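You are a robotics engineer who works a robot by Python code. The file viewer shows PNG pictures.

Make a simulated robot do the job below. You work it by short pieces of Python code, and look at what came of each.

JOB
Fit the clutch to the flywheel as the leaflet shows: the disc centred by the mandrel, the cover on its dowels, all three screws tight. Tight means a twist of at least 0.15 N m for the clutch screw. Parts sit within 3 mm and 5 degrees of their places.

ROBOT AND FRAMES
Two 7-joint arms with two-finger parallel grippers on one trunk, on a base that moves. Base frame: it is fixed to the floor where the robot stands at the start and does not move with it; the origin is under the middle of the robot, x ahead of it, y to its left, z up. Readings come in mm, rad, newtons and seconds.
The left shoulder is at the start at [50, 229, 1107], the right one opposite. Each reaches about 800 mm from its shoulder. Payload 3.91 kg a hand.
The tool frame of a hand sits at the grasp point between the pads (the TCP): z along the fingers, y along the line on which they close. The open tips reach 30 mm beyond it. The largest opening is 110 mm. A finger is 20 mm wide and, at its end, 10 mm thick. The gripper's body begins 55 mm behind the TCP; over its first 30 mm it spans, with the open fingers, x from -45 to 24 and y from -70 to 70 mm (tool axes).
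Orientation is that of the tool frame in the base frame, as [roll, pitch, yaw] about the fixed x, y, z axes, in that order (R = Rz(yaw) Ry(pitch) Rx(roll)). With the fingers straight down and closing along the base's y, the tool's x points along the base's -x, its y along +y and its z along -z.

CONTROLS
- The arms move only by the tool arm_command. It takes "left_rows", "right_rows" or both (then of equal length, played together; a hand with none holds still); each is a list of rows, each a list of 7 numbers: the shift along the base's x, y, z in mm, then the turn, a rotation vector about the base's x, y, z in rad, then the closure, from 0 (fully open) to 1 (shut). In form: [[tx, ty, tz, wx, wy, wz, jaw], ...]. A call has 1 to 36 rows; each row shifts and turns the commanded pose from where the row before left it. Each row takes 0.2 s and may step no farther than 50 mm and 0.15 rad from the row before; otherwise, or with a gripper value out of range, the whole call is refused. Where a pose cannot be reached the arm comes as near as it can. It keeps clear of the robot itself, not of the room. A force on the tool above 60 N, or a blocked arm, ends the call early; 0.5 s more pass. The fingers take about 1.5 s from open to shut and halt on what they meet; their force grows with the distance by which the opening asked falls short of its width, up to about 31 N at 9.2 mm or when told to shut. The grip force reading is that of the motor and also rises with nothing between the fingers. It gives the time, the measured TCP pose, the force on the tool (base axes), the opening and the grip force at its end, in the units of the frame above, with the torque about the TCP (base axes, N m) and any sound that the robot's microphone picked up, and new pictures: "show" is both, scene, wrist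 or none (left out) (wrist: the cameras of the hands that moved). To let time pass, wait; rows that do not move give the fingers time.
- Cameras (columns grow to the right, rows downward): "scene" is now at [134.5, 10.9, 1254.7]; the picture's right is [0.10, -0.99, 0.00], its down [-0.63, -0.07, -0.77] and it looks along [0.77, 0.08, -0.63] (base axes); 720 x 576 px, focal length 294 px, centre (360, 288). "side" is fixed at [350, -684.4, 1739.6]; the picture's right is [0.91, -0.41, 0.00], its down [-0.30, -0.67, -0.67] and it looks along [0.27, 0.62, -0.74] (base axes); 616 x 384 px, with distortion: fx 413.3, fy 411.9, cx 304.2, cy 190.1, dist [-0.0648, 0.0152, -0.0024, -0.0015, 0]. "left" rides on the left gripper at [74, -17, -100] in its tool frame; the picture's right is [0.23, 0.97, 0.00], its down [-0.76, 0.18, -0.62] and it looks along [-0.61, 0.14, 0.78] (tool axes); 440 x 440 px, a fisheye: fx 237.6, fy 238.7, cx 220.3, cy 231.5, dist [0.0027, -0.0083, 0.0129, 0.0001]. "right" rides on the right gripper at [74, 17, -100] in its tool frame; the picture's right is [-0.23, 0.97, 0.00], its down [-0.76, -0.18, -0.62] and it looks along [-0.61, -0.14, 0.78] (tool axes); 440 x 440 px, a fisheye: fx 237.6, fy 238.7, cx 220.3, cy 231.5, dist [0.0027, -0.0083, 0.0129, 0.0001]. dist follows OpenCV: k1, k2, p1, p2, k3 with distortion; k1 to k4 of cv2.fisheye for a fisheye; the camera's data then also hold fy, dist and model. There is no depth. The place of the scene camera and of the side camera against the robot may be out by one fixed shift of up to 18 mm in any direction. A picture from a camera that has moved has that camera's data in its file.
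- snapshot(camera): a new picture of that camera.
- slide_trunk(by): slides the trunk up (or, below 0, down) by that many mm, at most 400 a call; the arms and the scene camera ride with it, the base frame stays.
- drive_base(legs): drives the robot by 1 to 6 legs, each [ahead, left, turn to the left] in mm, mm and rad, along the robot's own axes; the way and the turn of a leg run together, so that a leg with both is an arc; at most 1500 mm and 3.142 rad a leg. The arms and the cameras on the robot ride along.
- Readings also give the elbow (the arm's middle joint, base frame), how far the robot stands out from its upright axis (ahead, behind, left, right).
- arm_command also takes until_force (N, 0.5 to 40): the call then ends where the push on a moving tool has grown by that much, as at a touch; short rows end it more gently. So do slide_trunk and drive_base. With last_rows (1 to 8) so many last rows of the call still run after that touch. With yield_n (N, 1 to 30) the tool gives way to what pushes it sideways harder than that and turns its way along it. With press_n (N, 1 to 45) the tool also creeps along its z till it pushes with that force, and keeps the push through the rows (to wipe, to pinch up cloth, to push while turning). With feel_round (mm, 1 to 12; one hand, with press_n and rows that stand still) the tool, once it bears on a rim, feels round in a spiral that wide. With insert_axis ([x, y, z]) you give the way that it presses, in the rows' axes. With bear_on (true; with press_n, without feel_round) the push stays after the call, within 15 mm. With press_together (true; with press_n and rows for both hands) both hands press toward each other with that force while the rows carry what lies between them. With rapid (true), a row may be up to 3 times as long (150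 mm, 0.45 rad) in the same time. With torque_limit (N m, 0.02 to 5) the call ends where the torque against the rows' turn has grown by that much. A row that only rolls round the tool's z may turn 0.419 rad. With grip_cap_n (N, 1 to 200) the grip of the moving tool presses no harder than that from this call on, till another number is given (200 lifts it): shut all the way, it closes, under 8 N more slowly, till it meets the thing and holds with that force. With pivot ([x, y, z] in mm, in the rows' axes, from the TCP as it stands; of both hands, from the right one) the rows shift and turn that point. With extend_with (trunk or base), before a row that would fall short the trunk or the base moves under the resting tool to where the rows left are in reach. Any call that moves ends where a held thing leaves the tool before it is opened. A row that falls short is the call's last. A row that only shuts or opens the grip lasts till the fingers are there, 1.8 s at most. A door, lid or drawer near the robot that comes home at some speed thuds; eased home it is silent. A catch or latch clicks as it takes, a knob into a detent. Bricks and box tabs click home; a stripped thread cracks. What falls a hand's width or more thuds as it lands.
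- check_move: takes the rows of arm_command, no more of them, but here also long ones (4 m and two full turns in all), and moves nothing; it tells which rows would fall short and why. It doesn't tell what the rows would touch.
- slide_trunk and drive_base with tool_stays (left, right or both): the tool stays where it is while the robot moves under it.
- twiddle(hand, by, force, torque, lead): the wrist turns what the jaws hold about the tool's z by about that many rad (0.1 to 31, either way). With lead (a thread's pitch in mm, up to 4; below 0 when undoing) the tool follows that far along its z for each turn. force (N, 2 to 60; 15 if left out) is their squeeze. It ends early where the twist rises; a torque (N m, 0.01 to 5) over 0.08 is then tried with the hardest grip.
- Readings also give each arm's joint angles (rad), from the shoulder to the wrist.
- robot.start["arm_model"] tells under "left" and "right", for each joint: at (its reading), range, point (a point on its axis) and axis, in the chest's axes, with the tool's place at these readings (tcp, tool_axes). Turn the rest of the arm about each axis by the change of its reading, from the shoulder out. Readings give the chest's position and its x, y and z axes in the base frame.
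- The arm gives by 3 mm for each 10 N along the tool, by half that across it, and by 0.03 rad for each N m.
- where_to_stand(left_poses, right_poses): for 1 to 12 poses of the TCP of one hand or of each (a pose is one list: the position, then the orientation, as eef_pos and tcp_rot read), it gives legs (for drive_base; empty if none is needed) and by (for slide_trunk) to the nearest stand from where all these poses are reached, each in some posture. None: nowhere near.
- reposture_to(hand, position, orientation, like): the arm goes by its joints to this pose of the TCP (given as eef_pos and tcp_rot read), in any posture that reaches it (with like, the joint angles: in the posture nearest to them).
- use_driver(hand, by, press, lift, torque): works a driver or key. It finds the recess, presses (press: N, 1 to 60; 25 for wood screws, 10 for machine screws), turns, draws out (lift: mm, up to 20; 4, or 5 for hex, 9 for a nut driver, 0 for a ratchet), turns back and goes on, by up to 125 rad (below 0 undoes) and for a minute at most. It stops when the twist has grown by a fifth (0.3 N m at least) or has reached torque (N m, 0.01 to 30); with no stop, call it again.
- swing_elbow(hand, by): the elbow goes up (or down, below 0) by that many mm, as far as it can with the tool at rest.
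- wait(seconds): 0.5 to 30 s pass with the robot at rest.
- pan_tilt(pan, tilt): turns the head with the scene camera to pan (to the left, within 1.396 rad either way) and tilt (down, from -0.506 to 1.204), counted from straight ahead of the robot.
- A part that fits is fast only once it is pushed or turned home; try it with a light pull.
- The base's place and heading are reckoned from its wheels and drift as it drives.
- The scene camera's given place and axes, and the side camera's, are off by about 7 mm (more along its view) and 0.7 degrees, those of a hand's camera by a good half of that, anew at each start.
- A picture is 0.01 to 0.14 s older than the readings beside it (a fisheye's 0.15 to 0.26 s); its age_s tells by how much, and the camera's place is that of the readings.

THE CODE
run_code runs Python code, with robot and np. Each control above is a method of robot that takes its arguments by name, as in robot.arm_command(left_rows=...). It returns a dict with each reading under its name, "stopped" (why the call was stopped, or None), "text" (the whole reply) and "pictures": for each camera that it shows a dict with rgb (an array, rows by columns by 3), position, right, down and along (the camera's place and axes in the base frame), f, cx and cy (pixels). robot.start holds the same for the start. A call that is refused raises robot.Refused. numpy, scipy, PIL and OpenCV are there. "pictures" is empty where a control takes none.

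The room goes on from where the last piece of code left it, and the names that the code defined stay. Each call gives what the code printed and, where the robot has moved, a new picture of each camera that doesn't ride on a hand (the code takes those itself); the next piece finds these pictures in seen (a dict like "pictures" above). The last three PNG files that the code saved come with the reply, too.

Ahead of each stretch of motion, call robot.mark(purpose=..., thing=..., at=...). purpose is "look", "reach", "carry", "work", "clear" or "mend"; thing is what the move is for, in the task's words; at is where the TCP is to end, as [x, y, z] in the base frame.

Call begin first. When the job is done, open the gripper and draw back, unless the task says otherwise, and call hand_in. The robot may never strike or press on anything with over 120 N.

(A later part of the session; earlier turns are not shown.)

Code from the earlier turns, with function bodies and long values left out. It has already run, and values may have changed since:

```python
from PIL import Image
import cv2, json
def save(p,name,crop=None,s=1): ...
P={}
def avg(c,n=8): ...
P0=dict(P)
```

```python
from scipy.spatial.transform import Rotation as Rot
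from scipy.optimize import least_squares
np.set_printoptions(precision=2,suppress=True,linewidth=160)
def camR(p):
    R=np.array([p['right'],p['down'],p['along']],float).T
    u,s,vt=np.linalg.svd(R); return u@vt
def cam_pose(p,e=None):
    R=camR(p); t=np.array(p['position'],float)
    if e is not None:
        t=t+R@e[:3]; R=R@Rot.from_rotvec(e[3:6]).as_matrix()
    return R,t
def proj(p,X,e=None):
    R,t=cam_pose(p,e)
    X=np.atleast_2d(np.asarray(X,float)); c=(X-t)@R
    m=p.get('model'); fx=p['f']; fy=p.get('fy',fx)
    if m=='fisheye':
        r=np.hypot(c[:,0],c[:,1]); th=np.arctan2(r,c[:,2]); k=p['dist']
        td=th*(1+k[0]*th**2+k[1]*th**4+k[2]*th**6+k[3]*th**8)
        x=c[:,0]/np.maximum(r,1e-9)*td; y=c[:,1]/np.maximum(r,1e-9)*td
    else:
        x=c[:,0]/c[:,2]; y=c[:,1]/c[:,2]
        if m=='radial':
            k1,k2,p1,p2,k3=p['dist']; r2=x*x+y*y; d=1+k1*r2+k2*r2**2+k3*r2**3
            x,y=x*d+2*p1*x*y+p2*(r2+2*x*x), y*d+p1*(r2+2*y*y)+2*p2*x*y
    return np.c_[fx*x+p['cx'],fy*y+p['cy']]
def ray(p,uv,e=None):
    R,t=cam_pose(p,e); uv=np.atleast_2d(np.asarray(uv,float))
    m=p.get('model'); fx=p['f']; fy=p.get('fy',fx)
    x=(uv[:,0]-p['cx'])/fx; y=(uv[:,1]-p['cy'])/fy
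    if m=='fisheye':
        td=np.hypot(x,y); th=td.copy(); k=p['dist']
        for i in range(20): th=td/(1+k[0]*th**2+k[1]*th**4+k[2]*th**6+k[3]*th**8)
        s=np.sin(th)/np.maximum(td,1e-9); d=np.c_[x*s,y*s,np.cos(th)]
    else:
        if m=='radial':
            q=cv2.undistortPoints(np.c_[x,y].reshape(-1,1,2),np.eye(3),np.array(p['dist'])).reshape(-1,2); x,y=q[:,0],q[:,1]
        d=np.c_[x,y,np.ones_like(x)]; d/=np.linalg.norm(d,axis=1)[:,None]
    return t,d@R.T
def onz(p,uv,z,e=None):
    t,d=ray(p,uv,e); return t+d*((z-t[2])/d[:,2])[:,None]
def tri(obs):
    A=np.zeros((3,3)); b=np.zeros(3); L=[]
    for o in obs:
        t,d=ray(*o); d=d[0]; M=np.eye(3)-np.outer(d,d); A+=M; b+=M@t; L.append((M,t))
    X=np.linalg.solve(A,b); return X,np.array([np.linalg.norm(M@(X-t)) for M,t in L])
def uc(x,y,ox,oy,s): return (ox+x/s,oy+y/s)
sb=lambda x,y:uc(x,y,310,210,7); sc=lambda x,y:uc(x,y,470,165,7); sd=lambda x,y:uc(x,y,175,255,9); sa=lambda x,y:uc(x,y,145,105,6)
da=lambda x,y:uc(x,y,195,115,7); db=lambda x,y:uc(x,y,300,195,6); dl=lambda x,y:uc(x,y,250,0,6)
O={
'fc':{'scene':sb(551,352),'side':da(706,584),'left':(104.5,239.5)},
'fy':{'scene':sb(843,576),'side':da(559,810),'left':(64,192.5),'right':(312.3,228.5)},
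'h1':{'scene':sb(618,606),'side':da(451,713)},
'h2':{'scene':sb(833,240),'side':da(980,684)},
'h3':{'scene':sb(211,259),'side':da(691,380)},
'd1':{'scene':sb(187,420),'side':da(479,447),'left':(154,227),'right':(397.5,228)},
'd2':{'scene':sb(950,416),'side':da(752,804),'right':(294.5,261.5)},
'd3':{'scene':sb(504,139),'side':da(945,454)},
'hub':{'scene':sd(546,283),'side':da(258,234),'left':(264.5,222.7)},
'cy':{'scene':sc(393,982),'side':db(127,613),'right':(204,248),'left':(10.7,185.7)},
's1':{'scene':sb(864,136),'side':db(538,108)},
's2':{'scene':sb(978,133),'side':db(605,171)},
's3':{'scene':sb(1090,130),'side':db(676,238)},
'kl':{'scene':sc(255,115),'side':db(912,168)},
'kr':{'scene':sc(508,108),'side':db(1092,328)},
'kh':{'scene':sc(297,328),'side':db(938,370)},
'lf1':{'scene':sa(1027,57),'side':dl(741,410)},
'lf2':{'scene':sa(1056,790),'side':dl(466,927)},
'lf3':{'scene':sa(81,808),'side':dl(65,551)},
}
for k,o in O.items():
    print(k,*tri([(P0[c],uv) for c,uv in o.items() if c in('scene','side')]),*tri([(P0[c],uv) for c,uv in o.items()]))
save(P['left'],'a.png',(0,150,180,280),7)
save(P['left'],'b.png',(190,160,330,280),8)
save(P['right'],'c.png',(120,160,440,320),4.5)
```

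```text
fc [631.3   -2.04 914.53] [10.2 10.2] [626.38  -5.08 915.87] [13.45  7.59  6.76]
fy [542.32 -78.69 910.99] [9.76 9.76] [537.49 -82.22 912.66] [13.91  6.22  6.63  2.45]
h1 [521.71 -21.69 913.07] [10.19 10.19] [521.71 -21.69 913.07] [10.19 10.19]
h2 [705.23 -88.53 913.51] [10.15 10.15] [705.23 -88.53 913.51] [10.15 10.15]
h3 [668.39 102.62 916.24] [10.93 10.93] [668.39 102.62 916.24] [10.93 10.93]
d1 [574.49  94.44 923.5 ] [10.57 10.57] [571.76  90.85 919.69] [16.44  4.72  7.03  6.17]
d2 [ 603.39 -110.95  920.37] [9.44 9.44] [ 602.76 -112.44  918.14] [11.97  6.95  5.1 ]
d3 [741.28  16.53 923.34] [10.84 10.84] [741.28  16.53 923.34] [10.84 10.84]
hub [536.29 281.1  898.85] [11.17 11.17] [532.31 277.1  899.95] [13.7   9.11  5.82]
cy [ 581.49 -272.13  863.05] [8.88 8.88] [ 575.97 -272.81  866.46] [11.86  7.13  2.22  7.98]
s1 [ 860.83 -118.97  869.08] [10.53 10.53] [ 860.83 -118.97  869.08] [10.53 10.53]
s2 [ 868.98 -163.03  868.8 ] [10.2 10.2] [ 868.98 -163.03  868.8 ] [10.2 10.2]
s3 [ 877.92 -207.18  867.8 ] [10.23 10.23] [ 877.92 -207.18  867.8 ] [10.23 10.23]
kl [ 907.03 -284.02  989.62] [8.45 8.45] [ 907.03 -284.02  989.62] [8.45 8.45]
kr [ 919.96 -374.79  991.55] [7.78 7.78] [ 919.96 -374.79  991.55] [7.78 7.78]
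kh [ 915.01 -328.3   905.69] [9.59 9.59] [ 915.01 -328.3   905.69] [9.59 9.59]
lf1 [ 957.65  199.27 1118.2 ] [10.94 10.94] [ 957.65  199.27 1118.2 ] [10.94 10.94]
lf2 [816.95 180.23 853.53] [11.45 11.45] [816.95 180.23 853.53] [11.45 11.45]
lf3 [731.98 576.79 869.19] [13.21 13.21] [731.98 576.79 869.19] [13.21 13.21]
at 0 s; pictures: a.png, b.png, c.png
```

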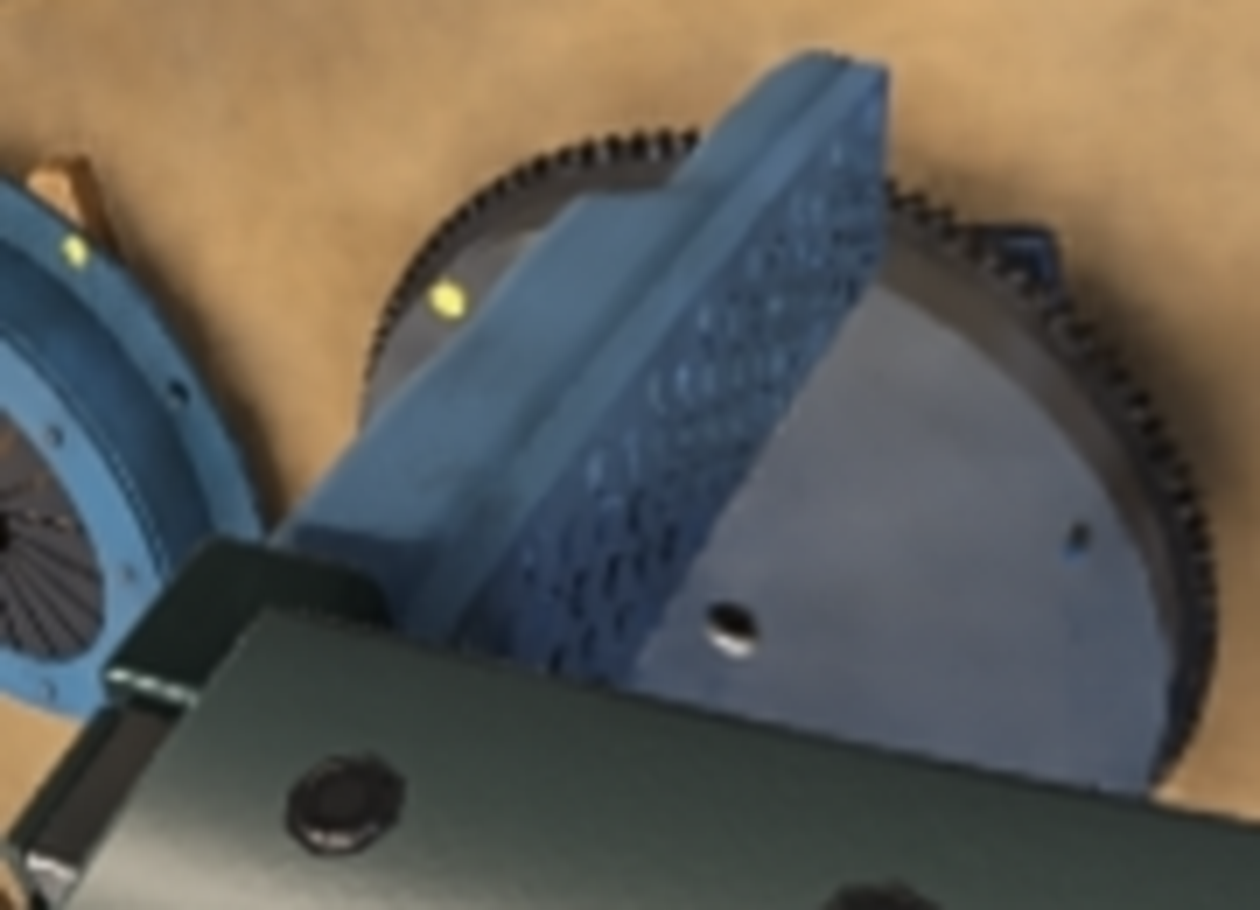

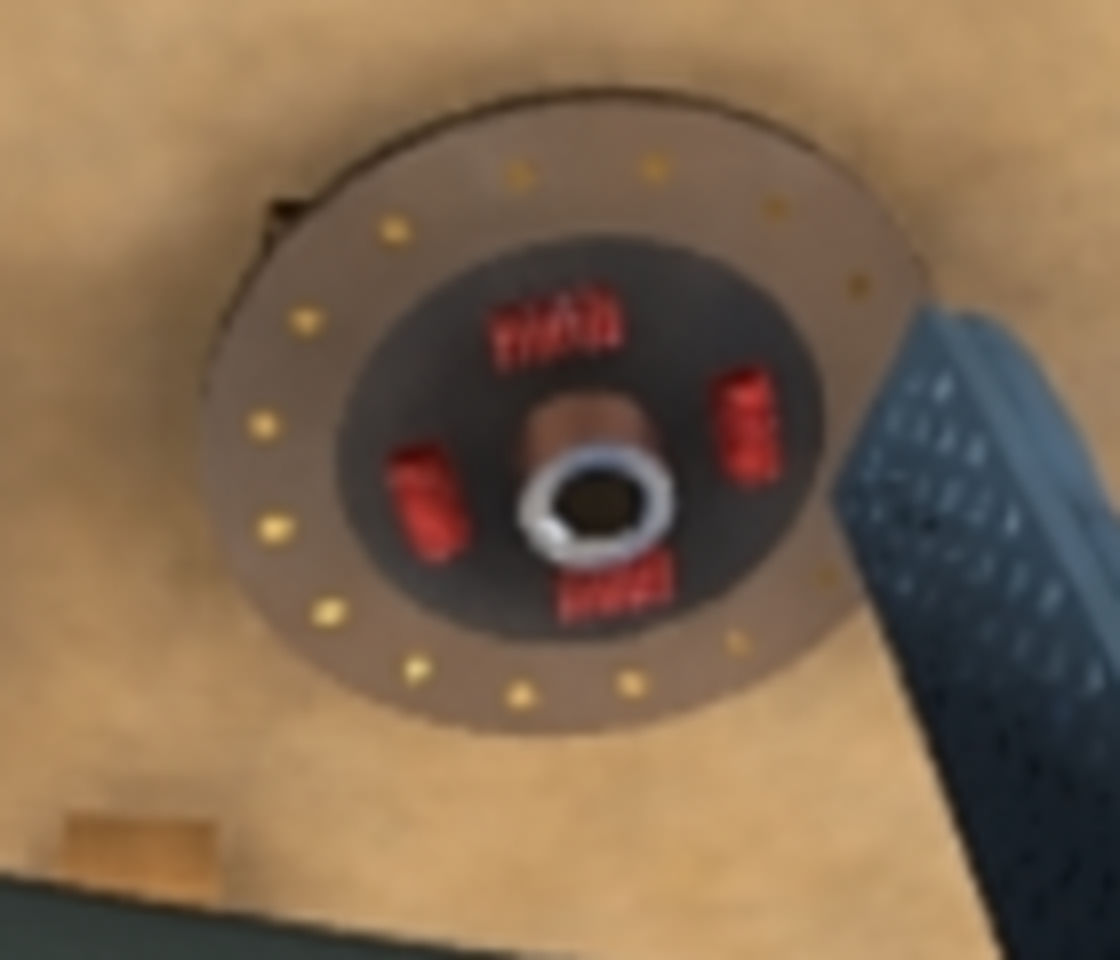

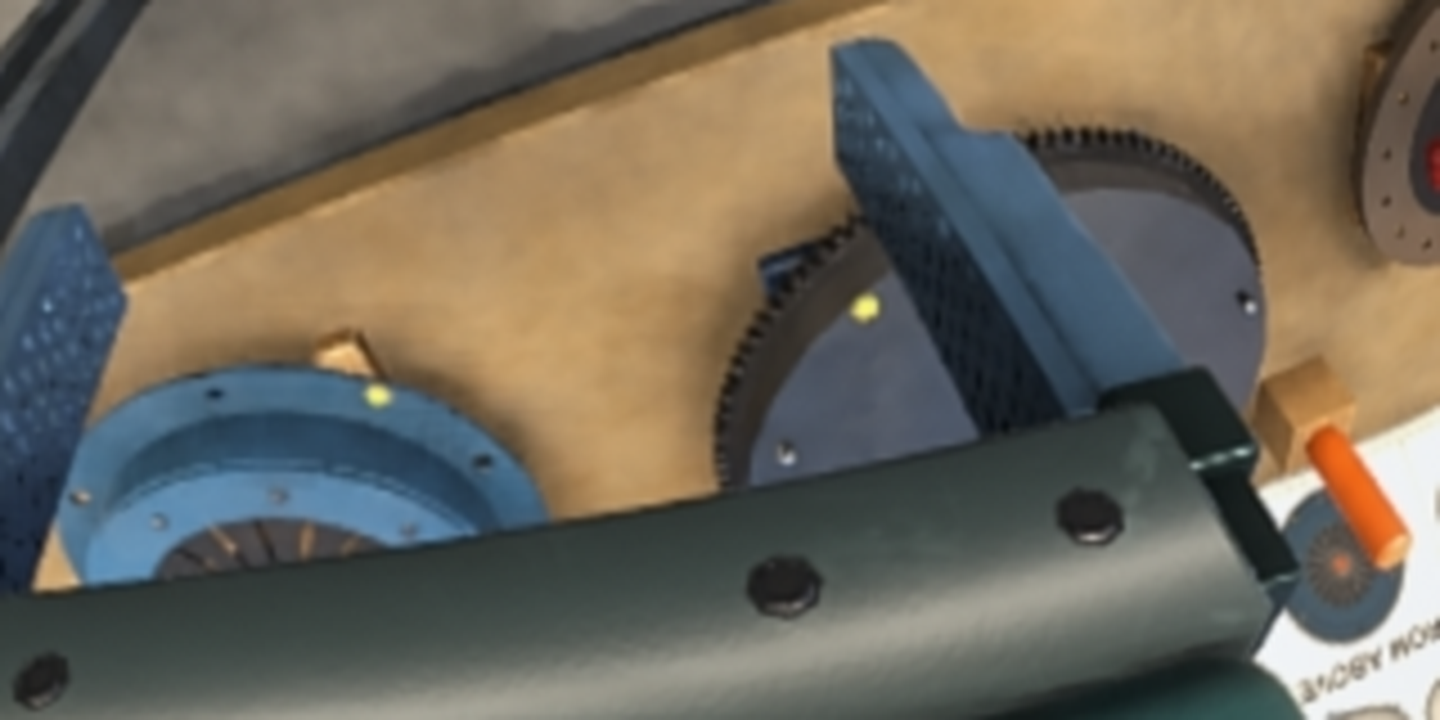

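```python
la=lambda x,y:uc(x,y,0,150,7); lb=lambda x,y:uc(x,y,190,160,8); rc=lambda x,y:uc(x,y,120,160,4.5)
V={c:(c,P0[c]) for c in P0}
O['fc']['left']=la(732,628); O['fy']['left']=la(448,299); O['fy']['right']=rc(865,307)
O['d1']['left']=la(1075,554); O['d1']['right']=rc(1250,305); O['d2']['right']=rc(787,457)
O['hub']['left']=lb(597,504); O['cy']['left']=la(75,250); O['cy']['right']=rc(378,396)
O['ca']={'scene':sc(216,855),'side':db(197,495),'left':la(179,391),'right':rc(484,462)}
O['cb']={'scene':sc(677,1039),'side':db(168,778),'right':rc(214,394)}
O['cc']={'scene':sc(944,950),'side':db(404,949),'right':rc(80,497)}
O['mt']={'side':da(701,78),'right':rc(1391,549)}
O['cr1']={'scene':sc(598,862),'side':db(222,655),'right':rc(278,495)}
O['cr2']={'scene':sc(818,867),'side':db(310,785),'right':rc(158,521)}
O['cr3']={'scene':sc(898,787),'side':db(468,840)}
O['cr4']={'scene':sc(820,676),'side':db(612,788)}
O['cr5']={'scene':sc(639,583),'side':db(673,660)}
O['cr7']={'scene':sc(300,577),'side':db(497,440),'left':la(48,692)}
O['cr8']={'scene':sc(265,661),'side':db(351,438),'left':la(126,574)}
O['cr9']={'side':db(242,521),'left':la(54,434),'right':rc(407,530)}
rs=[sd(*q) for q in [(658,146),(775,162),(862,205),(914,268),(915,352),(862,442),(758,520),(614,576),(455,600),(320,584),(224,527),(193,447),(217,352),(292,269),(404,201),(530,162)]]
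rl=[lb(*q) for q in [(519,176),(655,169),(776,208),(857,285),(826,574),(737,643),(631,684),(521,695),(416,669),(329,612),(275,528),(263,426),(306,321),(394,230)]]
rd=[da(*q) for q in [(256,161),(319,163),(374,180),(414,212),(432,252),(423,297),(391,337),(336,368),(271,384),(203,382),(146,362),(108,329),(94,286),(108,242),(143,205),(195,176)]]
A=onz(P0['scene'],rs,875);B=onz(P0['left'],rl,875);C=onz(P0['side'],rd,875)
def circ(X):
    X=np.asarray(X)[:,:2]; s=np.linalg.lstsq(np.c_[2*X,np.ones(len(X))],(X**2).sum(1),rcond=None)[0]; r=np.sqrt(s[2]+s[0]**2+s[1]**2); return s[:2],r,np.std(np.linalg.norm(X-s[:2],axis=1))
def angs(X,c=None):
    X=np.atleast_2d(X)
    if c is None: c=circ(X)[0]
    return np.degrees(np.arctan2(X[:,1]-c[1],X[:,0]-c[0]))
print(circ(A),circ(B),circ(C)); 
aA,aB,aC=angs(A),angs(B),angs(C)
for i in range(16):
    o={'scene':rs[i]}
    for nm,a,r in(('left',aB,rl),('side',aC,rd)):
        d=np.abs((a-aA[i]+180)%360-180); j=d.argmin()
        if d[j]<6:o[nm]=r[j]
    O['dr%d'%i]=o
G={'fly':['fc','fy','h1','h2','h3'],'dow':['d1','d2','d3'],'scr':['s1','s2','s3'],'cfl':['cy','ca','cb','cc'],'ctop':[k for k in O if k.startswith('cr')],'disc':['dr%d'%i for i in range(16)],'lf':['lf2','lf3']}
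CN=['scene','side','left','right']
SIG={'scene':[9,9,10,.009,.009,.009],'side':[9,9,10,.009,.009,.009],'left':[2.2,2.2,3,.005,.005,.005],'right':[2.2,2.2,3,.005,.005,.005]}
E={c:np.zeros(6) for c in CN}
W={'kl':.3,'kr':.3,'mt':.5}
def BA(verbose=True):
    global X,E
    keys=[k for k in O if len(O[k])>=2]
    X0=np.array([tri([(V[v][1],uv,E[V[v][0]]) for v,uv in O[k].items()])[0] for k in keys])
    idx={k:i for i,k in enumerate(keys)}
    byv={v:[k for k in keys if v in O[k]] for v in V}
    def f(x):
        e={c:x[6*i:6*i+6]*np.array(SIG[c]) for i,c in enumerate(CN)}; Xs=x[24:].reshape(-1,3); r=[x[:24]]
        for v,ks in byv.items():
            if ks: r.append(((proj(V[v][1],Xs[[idx[k] for k in ks]],e[V[v][0]])-np.array([O[k][v] for k in ks]))/0.3*np.array([W.get(k,1) for k in ks])[:,None]).ravel())
        for g,ks in G.items():
            z=Xs[[idx[k] for k in ks if k in idx],2]
            if len(z): r.append((z-z.mean())/0.3)
        return np.concatenate(r)
    s=least_squares(f,np.r_[np.concatenate([E[c]/np.array(SIG[c]) for c in CN]),X0.ravel()],loss='soft_l1',f_scale=2)
    E={c:s.x[6*i:6*i+6]*np.array(SIG[c]) for i,c in enumerate(CN)}; X=dict(zip(keys,s.x[24:].reshape(-1,3)))
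    cov=np.linalg.inv(s.jac.T@s.jac); sdv=np.sqrt(np.diag(cov))
    for i,c in enumerate(CN): print(c,E[c][:3],E[c][3:]*1000,'+-',sdv[6*i:6*i+6]*np.array(SIG[c])*[1,1,1,1e3,1e3,1e3])
    print('cost',s.cost,len(s.fun)-len(s.x))
    if verbose:
        for k in keys:
            if verbose is True or k in verbose: print(k,X[k],sdv[24+3*idx[k]:27+3*idx[k]],{v:round(float(np.linalg.norm(proj(V[v][1],X[k],E[V[v][0]])[0]-uv)),2) for v,uv in O[k].items()})
BA()
print(circ([X['dr%d'%i] for i in range(16)]),circ([X[k] for k in G['ctop']]))
for k in ['fy','h1','h2','h3','d1','d2','d3']: print(k,np.linalg.norm((X[k]-X['fc'])[:2]),angs(X[k],X['fc']))
cc=circ([X[k] for k in G['ctop']])[0]
for k in G['cfl']+G['ctop']: print(k,np.linalg.norm(X[k][:2]-cc),angs(X[k],cc))
```

```text
(array([553.65, 299.12]), np.float64(77.03876462941808), np.float64(0.9335736552802737)) (array([530.86, 275.77]), np.float64(73.5228903952408), np.float64(0.29791953461161463)) (array([532.79, 268.54]), np.float64(73.843899815281), np.float64(0.3314759806588128))
scene [ 5.34 12.55  4.68] [ -6.39   8.17 -13.84] +- [2.17 2.68 3.36 2.67 3.38 2.63]
side [-2.47 -1.13  5.16] [ 1.06  3.29 -3.16] +- [4.98 4.18 6.98 3.17 3.38 3.16]
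left [-0.    2.1   5.95] [ 3.57  5.14 -7.23] +- [2.03 2.08 3.58 3.75 3.37 3.11]
right [-1.2  -1.07 -7.61] [ 1.67 -2.79  2.59] +- [2.02 1.91 3.57 4.09 3.48 3.1 ]
cost 110.46174534330575 152
fc [629.37  -5.72 906.95] [4.32 2.08 4.53] {'scene': 0.03, 'side': 0.14, 'left': 0.07}
fy [538.94 -82.54 906.86] [3.68 1.99 4.52] {'scene': 0.23, 'side': 0.21, 'left': 0.17, 'right': 0.28}
h1 [519.28 -25.67 906.96] [3.61 1.96 4.53] {'scene': 0.15, 'side': 0.14}
h2 [703.11 -91.85 906.94] [4.89 2.32 4.53] {'scene': 0.09, 'side': 0.05}
h3 [667.54  99.61 906.85] [4.67 2.47 4.53] {'scene': 0.16, 'side': 0.13}
d1 [573.12  91.44 914.51] [3.95 2.21 4.49] {'scene': 0.23, 'side': 0.16, 'left': 0.22, 'right': 0.32}
d2 [ 600.71 -114.64  914.62] [4.13 2.16 4.49] {'scene': 0.11, 'side': 0.26, 'right': 0.21}
d3 [740.5   13.64 914.59] [5.19 2.36 4.5 ] {'scene': 0.08, 'side': 0.07}
hub [537.46 281.   884.03] [4.   3.45 4.89] {'scene': 0.15, 'side': 0.27, 'left': 0.09}
cy [ 577.51 -274.68  861.85] [4.07 2.96 4.9 ] {'scene': 0.2, 'side': 0.19, 'right': 0.32, 'left': 0.16}
s1 [ 858.54 -122.4   862.87] [6.15 2.76 4.93] {'scene': 0.04, 'side': 0.02}
s2 [ 866.61 -166.33  862.91] [6.23 2.91 4.93] {'scene': 0.06, 'side': 0.08}
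s3 [ 875.01 -210.39  862.88] [6.31 3.11 4.93] {'scene': 0.05, 'side': 0.06}
kl [ 904.88 -285.93  984.5 ] [7.11 3.88 4.8 ] {'scene': 0.2, 'side': 0.19}
kr [ 917.25 -376.3   987.65] [7.2  4.38 4.78] {'scene': 0.28, 'side': 0.25}
kh [ 911.83 -330.71  901.83] [6.67 3.81 4.77] {'scene': 0.14, 'side': 0.13}
lf1 [ 963.32  202.16 1105.34] [6.99 3.52 3.65] {'scene': 0.11, 'side': 0.14}
lf2 [817.24 177.64 842.32] [5.98 3.22 5.19] {'scene': 0.36, 'side': 0.25}
lf3 [742.8  592.09 842.43] [5.88 6.5  5.2 ] {'scene': 0.18, 'side': 0.24}
ca [ 626.3  -239.45  862.05] [4.4 2.8 4.9] {'scene': 0.43, 'side': 0.27, 'left': 0.29, 'right': 0.22}
cb [ 562.01 -342.87  861.97] [4.02 3.43 4.9 ] {'scene': 0.29, 'side': 0.03, 'right': 0.22}
cc [ 610.14 -434.89  861.83] [4.44 4.18 4.9 ] {'scene': 0.05, 'side': 0.18, 'right': 0.18}
mt [722.34 212.8  961.06] [5.89 4.73 5.15] {'side': 0.52, 'right': 0.45}
cr1 [ 593.17 -320.53  895.84] [4.18 3.28 4.67] {'scene': 0.07, 'side': 0.08, 'right': 0.07}
cr2 [ 598.54 -379.07  895.87] [4.27 3.72 4.67] {'scene': 0.08, 'side': 0.09, 'right': 0.1}
cr3 [ 639.67 -419.94  895.81] [4.61 4.06 4.68] {'scene': 0.12, 'side': 0.06}
cr4 [ 696.21 -424.96  895.85] [5.03 4.15 4.68] {'scene': 0.2, 'side': 0.19}
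cr5 [ 744.43 -391.74  895.9 ] [5.37 3.96 4.68] {'scene': 0.08, 'side': 0.1}
cr7 [ 734.37 -283.17  896.08] [5.22 3.22 4.67] {'scene': 0.24, 'side': 0.27, 'left': 10.39}
cr8 [ 681.75 -257.91  895.82] [4.78 2.99 4.67] {'scene': 0.07, 'side': 0.1, 'left': 0.23}
cr9 [ 625.93 -273.3   895.76] [4.38 3.   4.68] {'side': 0.11, 'left': 0.5, 'right': 0.17}
dr0 [611.87 291.02 864.56] [4.49 3.59 4.91] {'scene': 0.16, 'left': 0.1, 'side': 0.23}
dr1 [609.81 261.81 864.52] [4.44 3.35 4.91] {'scene': 0.14, 'left': 0.07, 'side': 0.18}
dr2 [596.6  235.69 864.53] [4.32 3.13 4.91] {'scene': 0.3, 'left': 0.25, 'side': 0.21}
dr3 [575.15 216.42 864.55] [4.14 2.96 4.91] {'scene': 0.14, 'left': 0.11, 'side': 0.06}
dr4 [547.34 206.83 864.6 ] [3.94 2.87 4.91] {'scene': 0.25, 'left': 0.31, 'side': 0.15}
dr5 [518.38 208.92 864.54] [3.75 2.84 4.91] {'scene': 0.29, 'left': 0.16, 'side': 0.1}
dr6 [492.29 221.46 864.63] [3.6  2.91 4.91] {'scene': 0.13, 'left': 0.08, 'side': 0.17}
dr7 [473.34 243.49 864.65] [3.51 3.06 4.91] {'scene': 0.3, 'left': 0.19, 'side': 0.13}
dr8 [463.8  271.27 864.6 ] [3.49 3.28 4.91] {'scene': 0.16, 'left': 0.06, 'side': 0.12}
dr9 [465.26 300.06 864.55] [3.53 3.52 4.91] {'scene': 0.3, 'left': 0.27, 'side': 0.06}
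dr10 [478.09 326.29 864.53] [3.64 3.76 4.91] {'scene': 0.1, 'left': 0.06, 'side': 0.2}
dr11 [499.57 344.67 864.53] [3.83 3.95 4.91] {'scene': 0.11, 'side': 0.17}
dr12 [527.9  355.03 864.59] [4.01 4.06 4.91] {'scene': 0.12, 'side': 0.16}
dr13 [556.48 353.38 864.6 ] [4.17 4.07 4.91] {'scene': 0.2, 'left': 0.17, 'side': 0.03}
dr14 [582.87 340.01 864.63] [4.34 3.97 4.91] {'scene': 0.32, 'left': 0.19, 'side': 0.05}
dr15 [601.93 318.13 864.59] [4.45 3.81 4.91] {'scene': 0.18, 'left': 0.2, 'side': 0.06}
(array([537.61, 280.94]), np.float64(74.60444188670161), np.float64(0.22022656633986426)) (array([ 674.9 , -342.79]), np.float64(84.79597268121125), np.float64(0.28587343136463755))
fy 118.65068669767386 [-139.65]
h1 111.89144407675441 [-169.73]
h2 113.37715391596608 [-49.43]
h3 112.03565735020351 [70.08]
d1 112.27872150511843 [120.07]
d2 112.62602813847064 [-104.75]
d3 112.80583421565986 [9.89]
cy 118.8512790125455 [145.03]
ca 114.20105570532019 [115.19]
cb 112.8974932322687 [-179.96]
cc 112.5869038454424 [-125.12]
cr1 84.71502380967316 [164.76]
cr2 84.537679289625 [-154.59]
cr3 84.81497160709505 [-114.55]
cr4 84.88000045289013 [-75.46]
cr5 85.02251805853561 [-35.14]
cr7 84.21323984583432 [45.07]
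cr8 85.15735209479588 [85.39]
cr9 85.02314120956336 [125.17]
at 0 s; pictures: none, as the robot has not moved
```

```python
del O['cr7']['left']
S=P0['scene'];es=E['scene']
print('edge',onz(S,[(24,371),(360,356),(715,338),(157,208),(545,199)],842,es))
print('legs floor',onz(S,[(175,512),(212,509),(530,483),(560,481)],0,es))
print('own feet',onz(P0['left'],[(140,25),(232,40),(178,13)],60,E['left']),onz(P0['right'],[(220,42),(315,30),(272,15)],60,E['right']))
AM=robot.start['arm_model']
def fk(h,q,chest=np.array([0,0,1107.8]),Rc=np.eye(3)):
    m=AM[h]; R=np.eye(3); t=np.zeros(3); pts=[]
    for i in range(7):
        a=np.array(m['axis'][i]); a=a/np.linalg.norm(a); p=np.array(m['point'][i]); pts.append(Rc@(R@p+t)+chest)
        Ri=Rot.from_rotvec(a*(q[i]-m['at'][i])).as_matrix()
        t=R@(p-Ri@p)+t; R=R@Ri
    return Rc@(R@np.array(m['tcp'])+t)+chest, Rc@R@np.array(m['tool_axes']).T, np.array(pts)
for h in AM:
    p=np.array(AM[h]['point']); print(h,np.linalg.norm(p[3]-p[1]),np.linalg.norm(p[5]-p[3]))
def Rdown(yaw): return Rot.from_euler('z',yaw,degrees=True).as_matrix()@np.diag([-1.,1,-1])
def pose(p,R): return [float(v) for v in p]+[float(v) for v in Rot.from_matrix(R).as_euler('xyz')]
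print(robot.where_to_stand(left_poses=[pose([537,281,900],Rdown(0)),pose([629,-6,950],Rdown(0)),pose([722,213,960],Rdown(0)),pose([722,213,1060],Rdown(0)),pose([629,-6,1080],Rdown(0))])['text'])
print(robot.where_to_stand(right_poses=[pose([911,-331,990],Rdown(100)),pose([911,-331,1090],Rdown(100)),pose([858,-122,885],Rdown(10)),pose([875,-210,885],Rdown(10))])['text'])
print(robot.start['text'])
save(P0['side'],'a.png',(0,20,300,384),3)
save(P0['left'],'b.png',(80,0,300,80),5)
save(P0['scene'],'c.png',(0,330,720,576),2)
```

```text
edge [[ 345.53  548.43  842.  ]
 [ 435.7    31.13  842.  ]
 [ 551.49 -605.33  842.  ]
 [ 922.06  716.75  842.  ]
 [1172.91 -533.81  842.  ]]
legs floor [[ 351.72  645.65    0.  ]
 [ 373.53  524.69    0.  ]
 [ 577.18 -601.49    0.  ]
 [ 596.43 -715.89    0.  ]]
own feet [[ 147.27 -269.43   60.  ]
 [ 152.88  157.91   60.  ]
 [  70.65 -106.57   60.  ]] [[ 154.64 -144.42   60.  ]
 [ 152.57  290.99   60.  ]
 [  66.22  106.2    60.  ]]
left 310.64482934695695 300.656431828757
right 310.64323588322344 300.70377450241625
legs: [[225.0, 0.0, 0.0]]
by: 0.0
legs: [[300.0, -150.0, 0.0], [0.0, 0.0, 0.524]]
by: 0.0
time: 0.0
left_eef_pos: [384.9, 162.8, 1126.2]
left_tcp_rot: [3.14, 0.001, -3.14]
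left_force: [-0.1, 0.5, 0.4]
left_wrist_torque: [-0.03, 0.0, -0.01]
left_width: 110.0
left_gripper_force: 0.0
left_joint angles: [1.911, 0.714, -1.295, 1.85, -1.159, 1.958, -1.887]
left_elbow: [280.7, 415.0, 1194.5]
right_eef_pos: [368.7, -192.0, 1088.6]
right_tcp_rot: [-3.141, -0.001, -3.141]
right_force: [0.3, -0.8, -0.2]
right_wrist_torque: [-0.03, 0.02, -0.01]
right_width: 109.8
right_gripper_force: 0.1
right_joint angles: [1.698, 0.819, -1.131, 1.997, -1.246, 2.011, -1.871]
right_elbow: [271.5, -442.3, 1146.4]
trunk travel left (down, up): [-327.0, 176.0]
robot x, y, heading: [1.3, 6.3, -0.003]
stands out: [429.0, 295.0, 484.0, 511.0]
chest position: [0.3, 0.2, 1107.8]
chest axes: [[1.0, 0.0, 0.0], [0.0, 1.0, 0.0], [0.0, 0.0, 1.0]]
head pan, tilt: [0.103, 0.684]
at 0 s; pictures: scene, side, a.png, b.png, c.png
```

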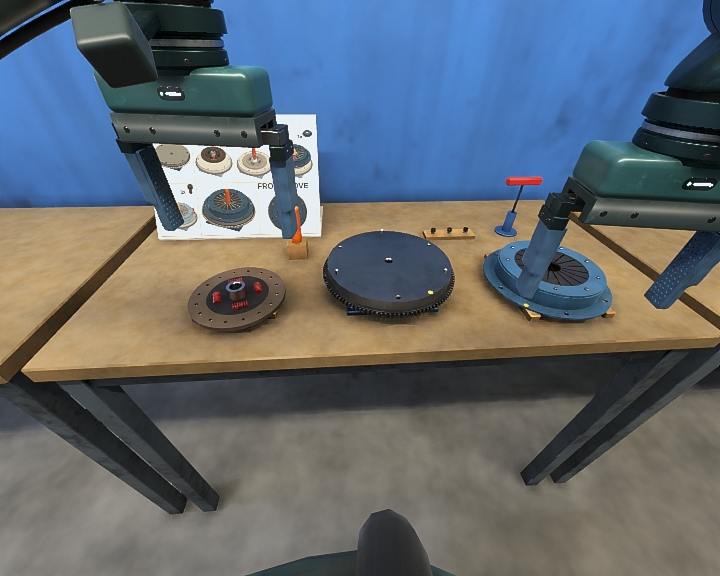

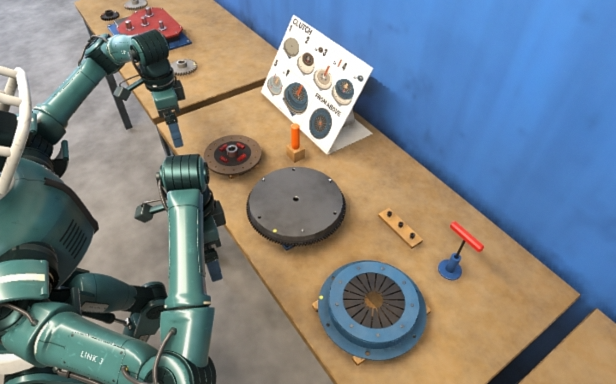

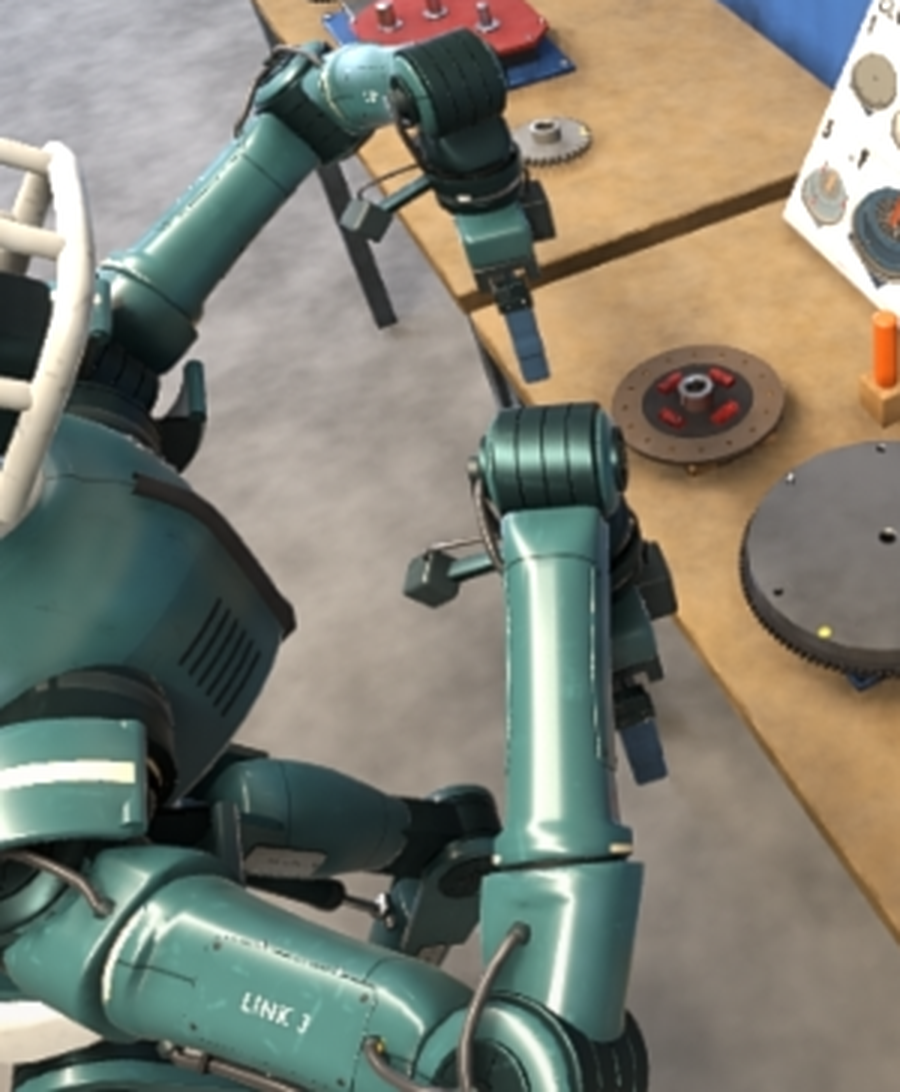

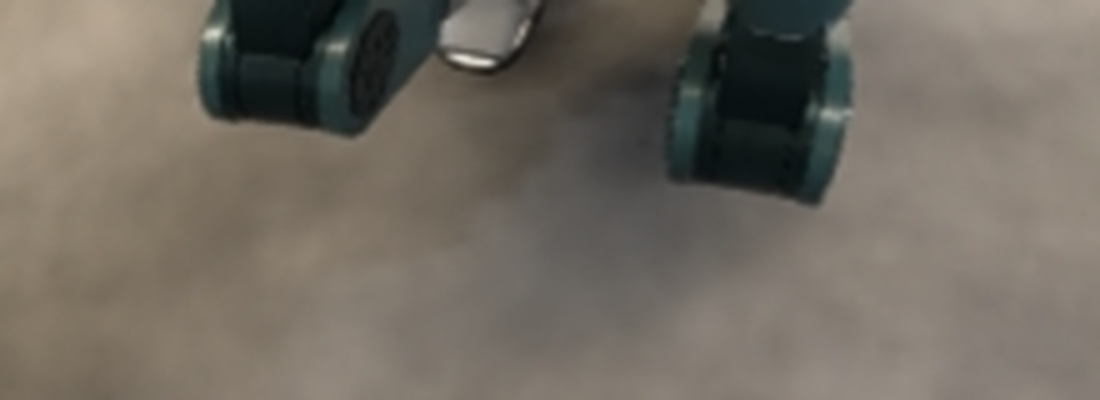

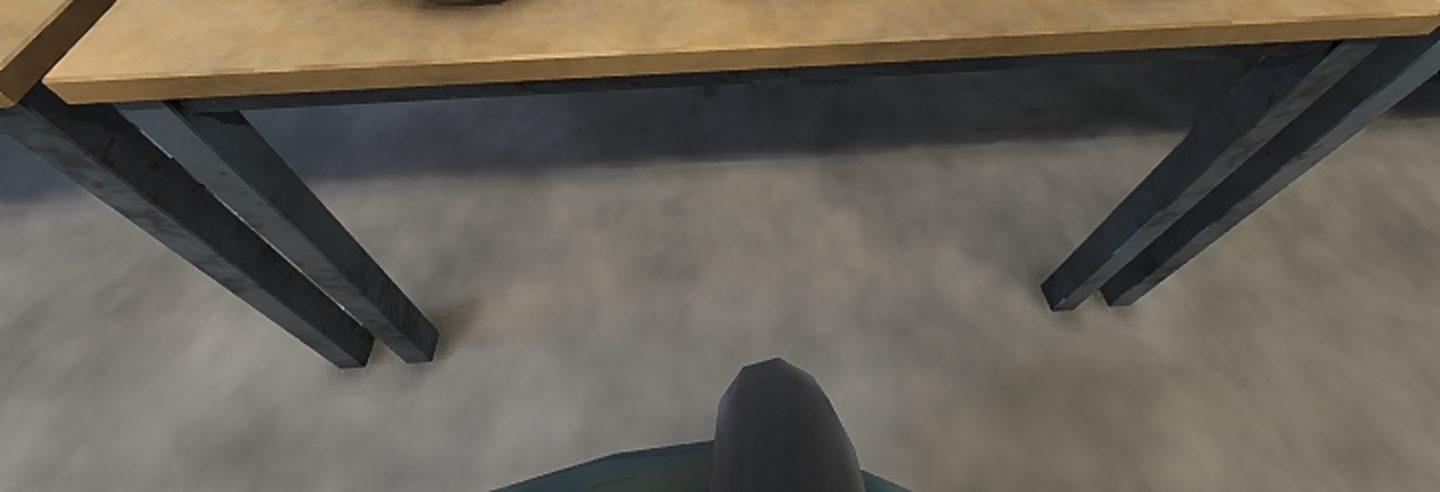

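```python
print('knees',tri([(P0['left'],(138,25),E['left']),(P0['right'],(220,41),E['right'])]),tri([(P0['left'],(230,38),E['left']),(P0['right'],(317,29),E['right'])]))
print('chest tip',tri([(P0['scene'],(387,510),E['scene']),(P0['side'],(97.5,226),E['side'])]))
TH=10.15
def Rz(d): return Rot.from_euler('z',d,degrees=True).as_matrix()
def Ry(d): return Rot.from_euler('y',d,degrees=True).as_matrix()
def ik(h,p,R,chest,Rc,q0=None):
    m=AM[h]; rg=np.array(m['range']); mid=rg.mean(1); half=(rg[:,1]-rg[:,0])/2
    q0=np.clip(np.array(m['at']) if q0 is None else q0,rg[:,0]+.02,rg[:,1]-.02)
    def f(q):
        pp,RR,_=fk(h,q,chest,Rc)
        return np.r_[pp-p,200*Rot.from_matrix(RR@R.T).as_rotvec(),1.5*((q-mid)/half)**5,0.1*(q-q0)]
    s=least_squares(f,q0,bounds=(rg[:,0],rg[:,1]),max_nfev=60)
    return s.x,np.linalg.norm(s.fun[:6]),np.min(half-np.abs(s.x-mid))
def Rin(phi,th):
    # hand standing at azimuth phi of a centre, fingers tilted inward by th, camera on the inner/upper side
    o=np.array([np.cos(np.radians(phi)),np.sin(np.radians(phi)),0]); t=np.radians(th)
    z=-o*np.sin(t)+np.array([0,0,-np.cos(t)]); x=-o*np.cos(t)+np.array([0,0,np.sin(t)])
    return np.array([x,np.cross(z,x),z]).T
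def ov(phi): return np.array([np.cos(np.radians(phi)),np.sin(np.radians(phi)),0])
FC=np.array([629.4,-5.7,0]);CC=np.array([674.9,-342.8,0]);Z=np.array([0,0,1.])
T=[('left','disc',[537,281,898],Rdown(55)),('left','discfly',[629,-6,990],Rdown(55)),('left','mand',[722,213,965],Rdown(55)),('left','mandup',[722,213,1080],Rdown(55)),('left','mandfly',[629,-6,1080],Rdown(55))]
for nm,c,ph,z in(('cov',CC,50,905),('covup',CC,50,1090),('covmid',(CC+FC)/2,88,1090),('covflyup',FC,125,1090),('covfly',FC,125,955)):
    T+=[('left',nm,c+112*ov(ph)+z*Z,Rin(ph,35)),('right',nm,c+112*ov(ph+180)+z*Z,Rin(ph+180,35))]
T+=[('right','s1',[858,-122,890],Rdown(-80)),('right','s3',[875,-210,890],Rdown(-80)),('right','key',[911,-331,1000],Rdown(-80)),('right','keyup',[911,-331,1090],Rdown(-80))]
for k in('h1','h2','h3'): T+=[('right',k,[*X[k][:2],950],Rdown(-80)),('right',k+'key',[*X[k][:2],1090],Rdown(-80))]
for (u,v,zc) in((240,-200,1108),(240,-200,1190)):
    print('----',u,v,zc); ch=Rz(TH)@np.array([u,v,zc])
    for h,nm,p,R in T:
        q,e,mg=ik(h,np.array(p,float),R,ch,Rz(TH)); print(h,nm,q,round(e,1),round(mg,2))
```

```text
knees (array([ 195.07, -152.97,  406.46]), array([1.91, 1.91])) (array([196.69, 146.32, 429.39]), array([2.05, 2.05]))
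chest tip (array([ 172.34,  -11.7 , 1041.28]), array([8.54, 8.54]))
---- 240 -200 1108
left disc [ 1.36  1.53 -1.43  2.14 -1.61  1.52 -1.75] 0.0 0.37
left discfly [ 1.99  0.54 -1.8   1.99 -1.24  1.43 -0.98] 0.0 0.53
left mand [ 1.86  0.86 -1.84  1.55 -1.38  1.53 -1.7 ] 0.0 0.48
left mandup [ 2.17  0.77 -1.98  1.42 -1.16  1.66 -1.78] 0.0 0.34
left mandfly [ 2.23  0.52 -1.81  1.87 -0.99  1.51 -1.09] 0.0 0.49
left cov [ 1.48 -0.33 -1.6   0.59 -1.01  1.49 -1.57] 0.1 0.08
right cov [ 1.08  2.06 -1.45  2.51 -1.49  0.61 -0.34] 0.0 0.0
left covup [ 1.85 -0.4  -1.58  0.4  -0.74  1.75 -1.5 ] 2.5 0.0
right covup [-0.55  1.27  1.36  2.39 -1.14  1.67  0.02] 0.0 0.12
left covmid [ 1.87  0.64 -1.49  1.82 -0.94  1.24 -0.59] 0.0 0.69
right covmid [ 1.88  1.3  -1.4   2.19 -0.98  1.33 -0.39] 0.0 0.33
left covflyup [ 1.9   1.32 -1.35  2.33 -1.1   1.28 -0.05] 0.0 0.19
right covflyup [ 1.9   0.53 -1.59  1.58 -0.79  1.35 -0.95] 0.0 0.66
left covfly [ 1.29  1.41 -1.26  2.46 -1.51  1.02 -0.12] 0.0 0.05
right covfly [ 1.53  0.56 -1.51  1.68 -1.11  1.24 -0.96] 0.0 0.77
right s1 [ 1.6   0.19 -1.75  0.98 -1.45  1.45 -0.78] 0.0 0.56
right s3 [ 1.61  0.41 -1.75  1.11 -1.46  1.44 -0.88] 0.0 0.57
right key [ 1.86  0.57 -1.87  0.98 -1.29  1.59 -1.19] 0.0 0.42
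right keyup [ 2.03  0.46 -1.99  0.8  -1.14  1.72 -1.29] 0.0 0.29
right h1 [ 1.89 -0.03 -1.69  1.93 -1.31  1.34  0.34] 0.0 0.37
right h1key [ 2.28  0.02 -1.6   1.77 -0.88  1.43  0.12] 0.0 0.42
right h2 [ 1.84  0.28 -1.79  1.65 -1.33  1.41 -0.25] 0.0 0.6
right h2key [ 2.19  0.24 -1.84  1.5  -0.96  1.53 -0.41] 0.0 0.48
right h3 [ 1.7  -0.36 -1.64  0.94 -1.4   1.55 -0.28] 0.0 0.04
right h3key [ 1.99 -0.4  -1.57  0.75 -1.18  1.73 -0.39] 3.7 0.0
---- 240 -200 1190
left disc [ 1.07  1.48 -1.41  2.09 -1.78  1.31 -1.73] 0.0 0.43
left discfly [ 1.74  0.55 -1.79  2.02 -1.5   1.39 -0.91] 0.0 0.5
left mand [ 1.61  0.87 -1.74  1.56 -1.54  1.44 -1.68] 0.0 0.57
left mandup [ 1.95  0.84 -1.88  1.53 -1.32  1.57 -1.71] 0.0 0.44
left mandfly [ 2.01  0.54 -1.8   1.98 -1.22  1.43 -0.99] 0.0 0.53
left cov [ 1.31 -0.4  -1.57  0.41 -1.15  1.45 -1.72] 1.3 0.0
right cov [ 0.83  1.88 -1.56  2.41 -1.93  0.34 -0.09] 0.0 0.11
left covup [ 1.7  -0.33 -1.63  0.58 -0.81  1.59 -1.51] 0.1 0.07
right covup [-0.61  1.04  1.15  2.51 -1.37  1.59 -0.13] 0.0 0.01
left covmid [ 1.63  0.67 -1.46  1.91 -1.16  1.17 -0.58] 0.0 0.6
right covmid [ 1.51  1.36 -1.29  2.29 -1.18  1.19 -0.45] 0.0 0.23
left covflyup [ 1.53  1.4  -1.28  2.44 -1.33  1.13 -0.09] 0.0 0.08
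right covflyup [ 1.68  0.56 -1.54  1.67 -0.99  1.27 -0.95] 0.0 0.74
left covfly [ 0.97  1.38 -1.27  2.41 -1.79  0.85 -0.14] 0.0 0.1
right covfly [ 1.31  0.55 -1.48  1.65 -1.28  1.19 -1.02] 0.0 0.82
right s1 [ 1.41  0.16 -1.68  0.9  -1.61  1.37 -0.81] 0.0 0.56
right s3 [ 1.42  0.38 -1.67  1.04 -1.61  1.36 -0.9 ] 0.0 0.65
right key [ 1.67  0.6  -1.77  1.02 -1.43  1.49 -1.16] 0.0 0.52
right keyup [ 1.88  0.56 -1.88  0.97 -1.28  1.6  -1.2 ] 0.0 0.41
right h1 [ 1.6  -0.04 -1.76  1.92 -1.61  1.39  0.39] 0.0 0.36
right h1key [ 2.08 -0.01 -1.65  1.89 -1.11  1.34  0.25] 0.0 0.39
right h2 [ 1.61  0.29 -1.77  1.65 -1.55  1.38 -0.21] 0.0 0.63
right h2key [ 1.99  0.27 -1.81  1.62 -1.17  1.44 -0.3 ] 0.0 0.56
right h3 [ 1.48 -0.36 -1.63  0.92 -1.62  1.5  -0.28] 0.0 0.04
right h3key [ 1.85 -0.37 -1.66  0.88 -1.25  1.59 -0.32] 0.0 0.03
at 0 s; pictures: none, as the robot has not moved
```

```python
import time,itertools
def evalB(u,v,hd,zc,ph0,th,show=False):
    ch=Rz(TH)@np.array([u,v,zc]); Rc=Rz(hd); worst=9; q={'left':None,'right':None}
    for nm,c,ph,z in(('cov',CC,ph0,905),('covup',CC,ph0+10,1060),('covflyup',FC,ph0+75,1080),('covfly',FC,ph0+75,955)):
        for h,a in(('left',ph),('right',ph+180)):
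            q[h],e,mg=ik(h,c+108*ov(a)+z*Z,Rin(a,th),ch,Rc,q[h]); mg=min(mg,q[h][3]-.6)-e*.05
            worst=min(worst,mg)
            if show: print(h,nm,q[h],round(e,1),round(mg,2))
    return worst
t0=time.time(); res=[]
for u,v,hd,ph0 in itertools.product((150,190),(-260,-300,-340),(10,),(50,62,75)):
    res.append((round(evalB(u,v,hd,1130,ph0,30),2),u,v,hd,ph0))
res.sort(reverse=True); print(res,time.time()-t0)
_,u,v,hd,ph0=res[0]; evalB(u,v,hd,1108,ph0,30,True)
ch=Rz(TH)@np.array([u,v,1108])
for h,nm,p,R in T[:5]:
    q,e,mg=ik(h,np.array(p,float),R,ch,Rz(TH)); print(h,nm,q,round(e,1),round(mg,2))
```

```text
[(np.float64(0.15), 190, -260, 10, 62), (np.float64(0.12), 190, -300, 10, 62), (np.float64(0.06), 190, -340, 10, 62), (np.float64(-0.0), 150, -260, 10, 62), (np.float64(-0.04), 190, -260, 10, 75), (np.float64(-0.08), 190, -300, 10, 50), (np.float64(-0.09), 190, -260, 10, 50), (np.float64(-0.13), 150, -340, 10, 50), (np.float64(-0.23), 150, -300, 10, 62), (np.float64(-0.35), 190, -340, 10, 50), (np.float64(-0.57), 190, -300, 10, 75), (np.float64(-0.69), 150, -300, 10, 50), (np.float64(-0.91), 150, -340, 10, 62), (np.float64(-1.23), 190, -340, 10, 75), (np.float64(-1.29), 150, -260, 10, 75), (np.float64(-1.31), 150, -260, 10, 50), (np.float64(-1.89), 150, -300, 10, 75), (np.float64(-2.51), 150, -340, 10, 75)] 6.045059680938721
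left cov [ 1.51 -0.01 -1.61  0.98 -1.09  1.35 -1.31] 0.0 0.38
right cov [ 1.06  1.62 -1.23  2.35 -1.56  0.92 -0.22] 0.0 0.17
left covup [ 1.85  0.09 -1.63  1.15 -0.86  1.37 -1.02] 0.0 0.49
right covup [ 1.71  1.5  -1.29  2.14 -1.13  1.43 -0.38] 0.0 0.37
left covflyup [ 1.95  1.35 -1.45  2.25 -1.2   1.37  0.03] 0.0 0.27
right covflyup [ 1.92  0.08 -1.74  0.96 -0.7   1.54 -1.33] 0.0 0.36
left covfly [ 1.37  1.44 -1.32  2.37 -1.55  1.11 -0.  ] 0.0 0.15
right covfly [ 1.65  0.13 -1.66  1.08 -0.96  1.39 -1.33] 0.0 0.48
left disc [ 1.5   1.46 -1.56  1.85 -1.59  1.52 -1.98] 0.0 0.49
left discfly [ 1.97  0.67 -1.83  1.87 -1.28  1.48 -1.22] 0.0 0.53
left mand [ 1.81  0.8  -1.83  1.22 -1.38  1.55 -1.97] 0.0 0.46
left mandup [ 2.09  0.7  -1.99  1.07 -1.2   1.7  -2.05] 0.0 0.31
left mandfly [ 2.22  0.62 -1.88  1.76 -1.05  1.57 -1.31] 0.0 0.44
at 0 s; pictures: none, as the robot has not moved
```

```python
BP=Rz(TH)@np.array([190,-282,0]); print(BP)
def tob(p,R,B=BP,hd=TH): return pose(Rz(-hd)@(np.array(p,float)-B),Rz(-hd)@R)
L=[];Rr=[]
for c,ph,z in((CC,62,905),(CC,70,1060),((CC+FC)/2,100,1080),(FC,137,1080),(FC,137,955)):
    L.append(tob(c+108*ov(ph)+z*Z,Rin(ph,30))); Rr.append(tob(c+108*ov(ph+180)+z*Z,Rin(ph+180,30)))
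for h,nm,p,R in T[:5]: L.append(tob(p,R))
print(robot.where_to_stand(left_poses=L,right_poses=Rr)['text'])
# disc geometry
S=P0['scene']
for q in [(375,380),(543,222),(745,290),(585,450)]: 
    p=onz(S,sd(*q),869,es)[0]; print(p,angs(p,X['hub']),np.linalg.norm((p-X['hub'])[:2]))
print('hub',circ(onz(S,[sd(*q) for q in [(458,292),(500,245),(580,231),(633,265),(600,315),(525,335),(475,322)]],884,es)))
print('bore',circ(onz(S,[sd(*q) for q in [(488,288),(520,252),(575,247),(603,270),(575,303),(525,315)]],884,es)))
print('disc',circ(onz(S,[sd(*q) for q in [(115,460),(250,255),(700,110),(995,280),(800,545),(420,660),(200,600)]],864.5,es)))
```

```text
[ 236.72 -244.1     0.  ]
legs: []
by: 100.0
[519.12 313.87 869.  ] [119.16] 37.64423578244782
[575.15 302.2  869.  ] [29.35] 43.25096432372533
[557.48 248.17 869.  ] [-58.61] 38.45305927679776
[503.79 261.36 869.  ] [-149.75] 38.971513187005456
hub (array([538.01, 280.84]), np.float64(17.70436703512809), np.float64(0.42607204147100575))
bore (array([538.57, 281.52]), np.float64(11.721983234346556), np.float64(0.30054952389826983))
disc (array([538.27, 280.54]), np.float64(89.06599271480053), np.float64(1.2219544592068652))
at 0 s; pictures: scene, side
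```

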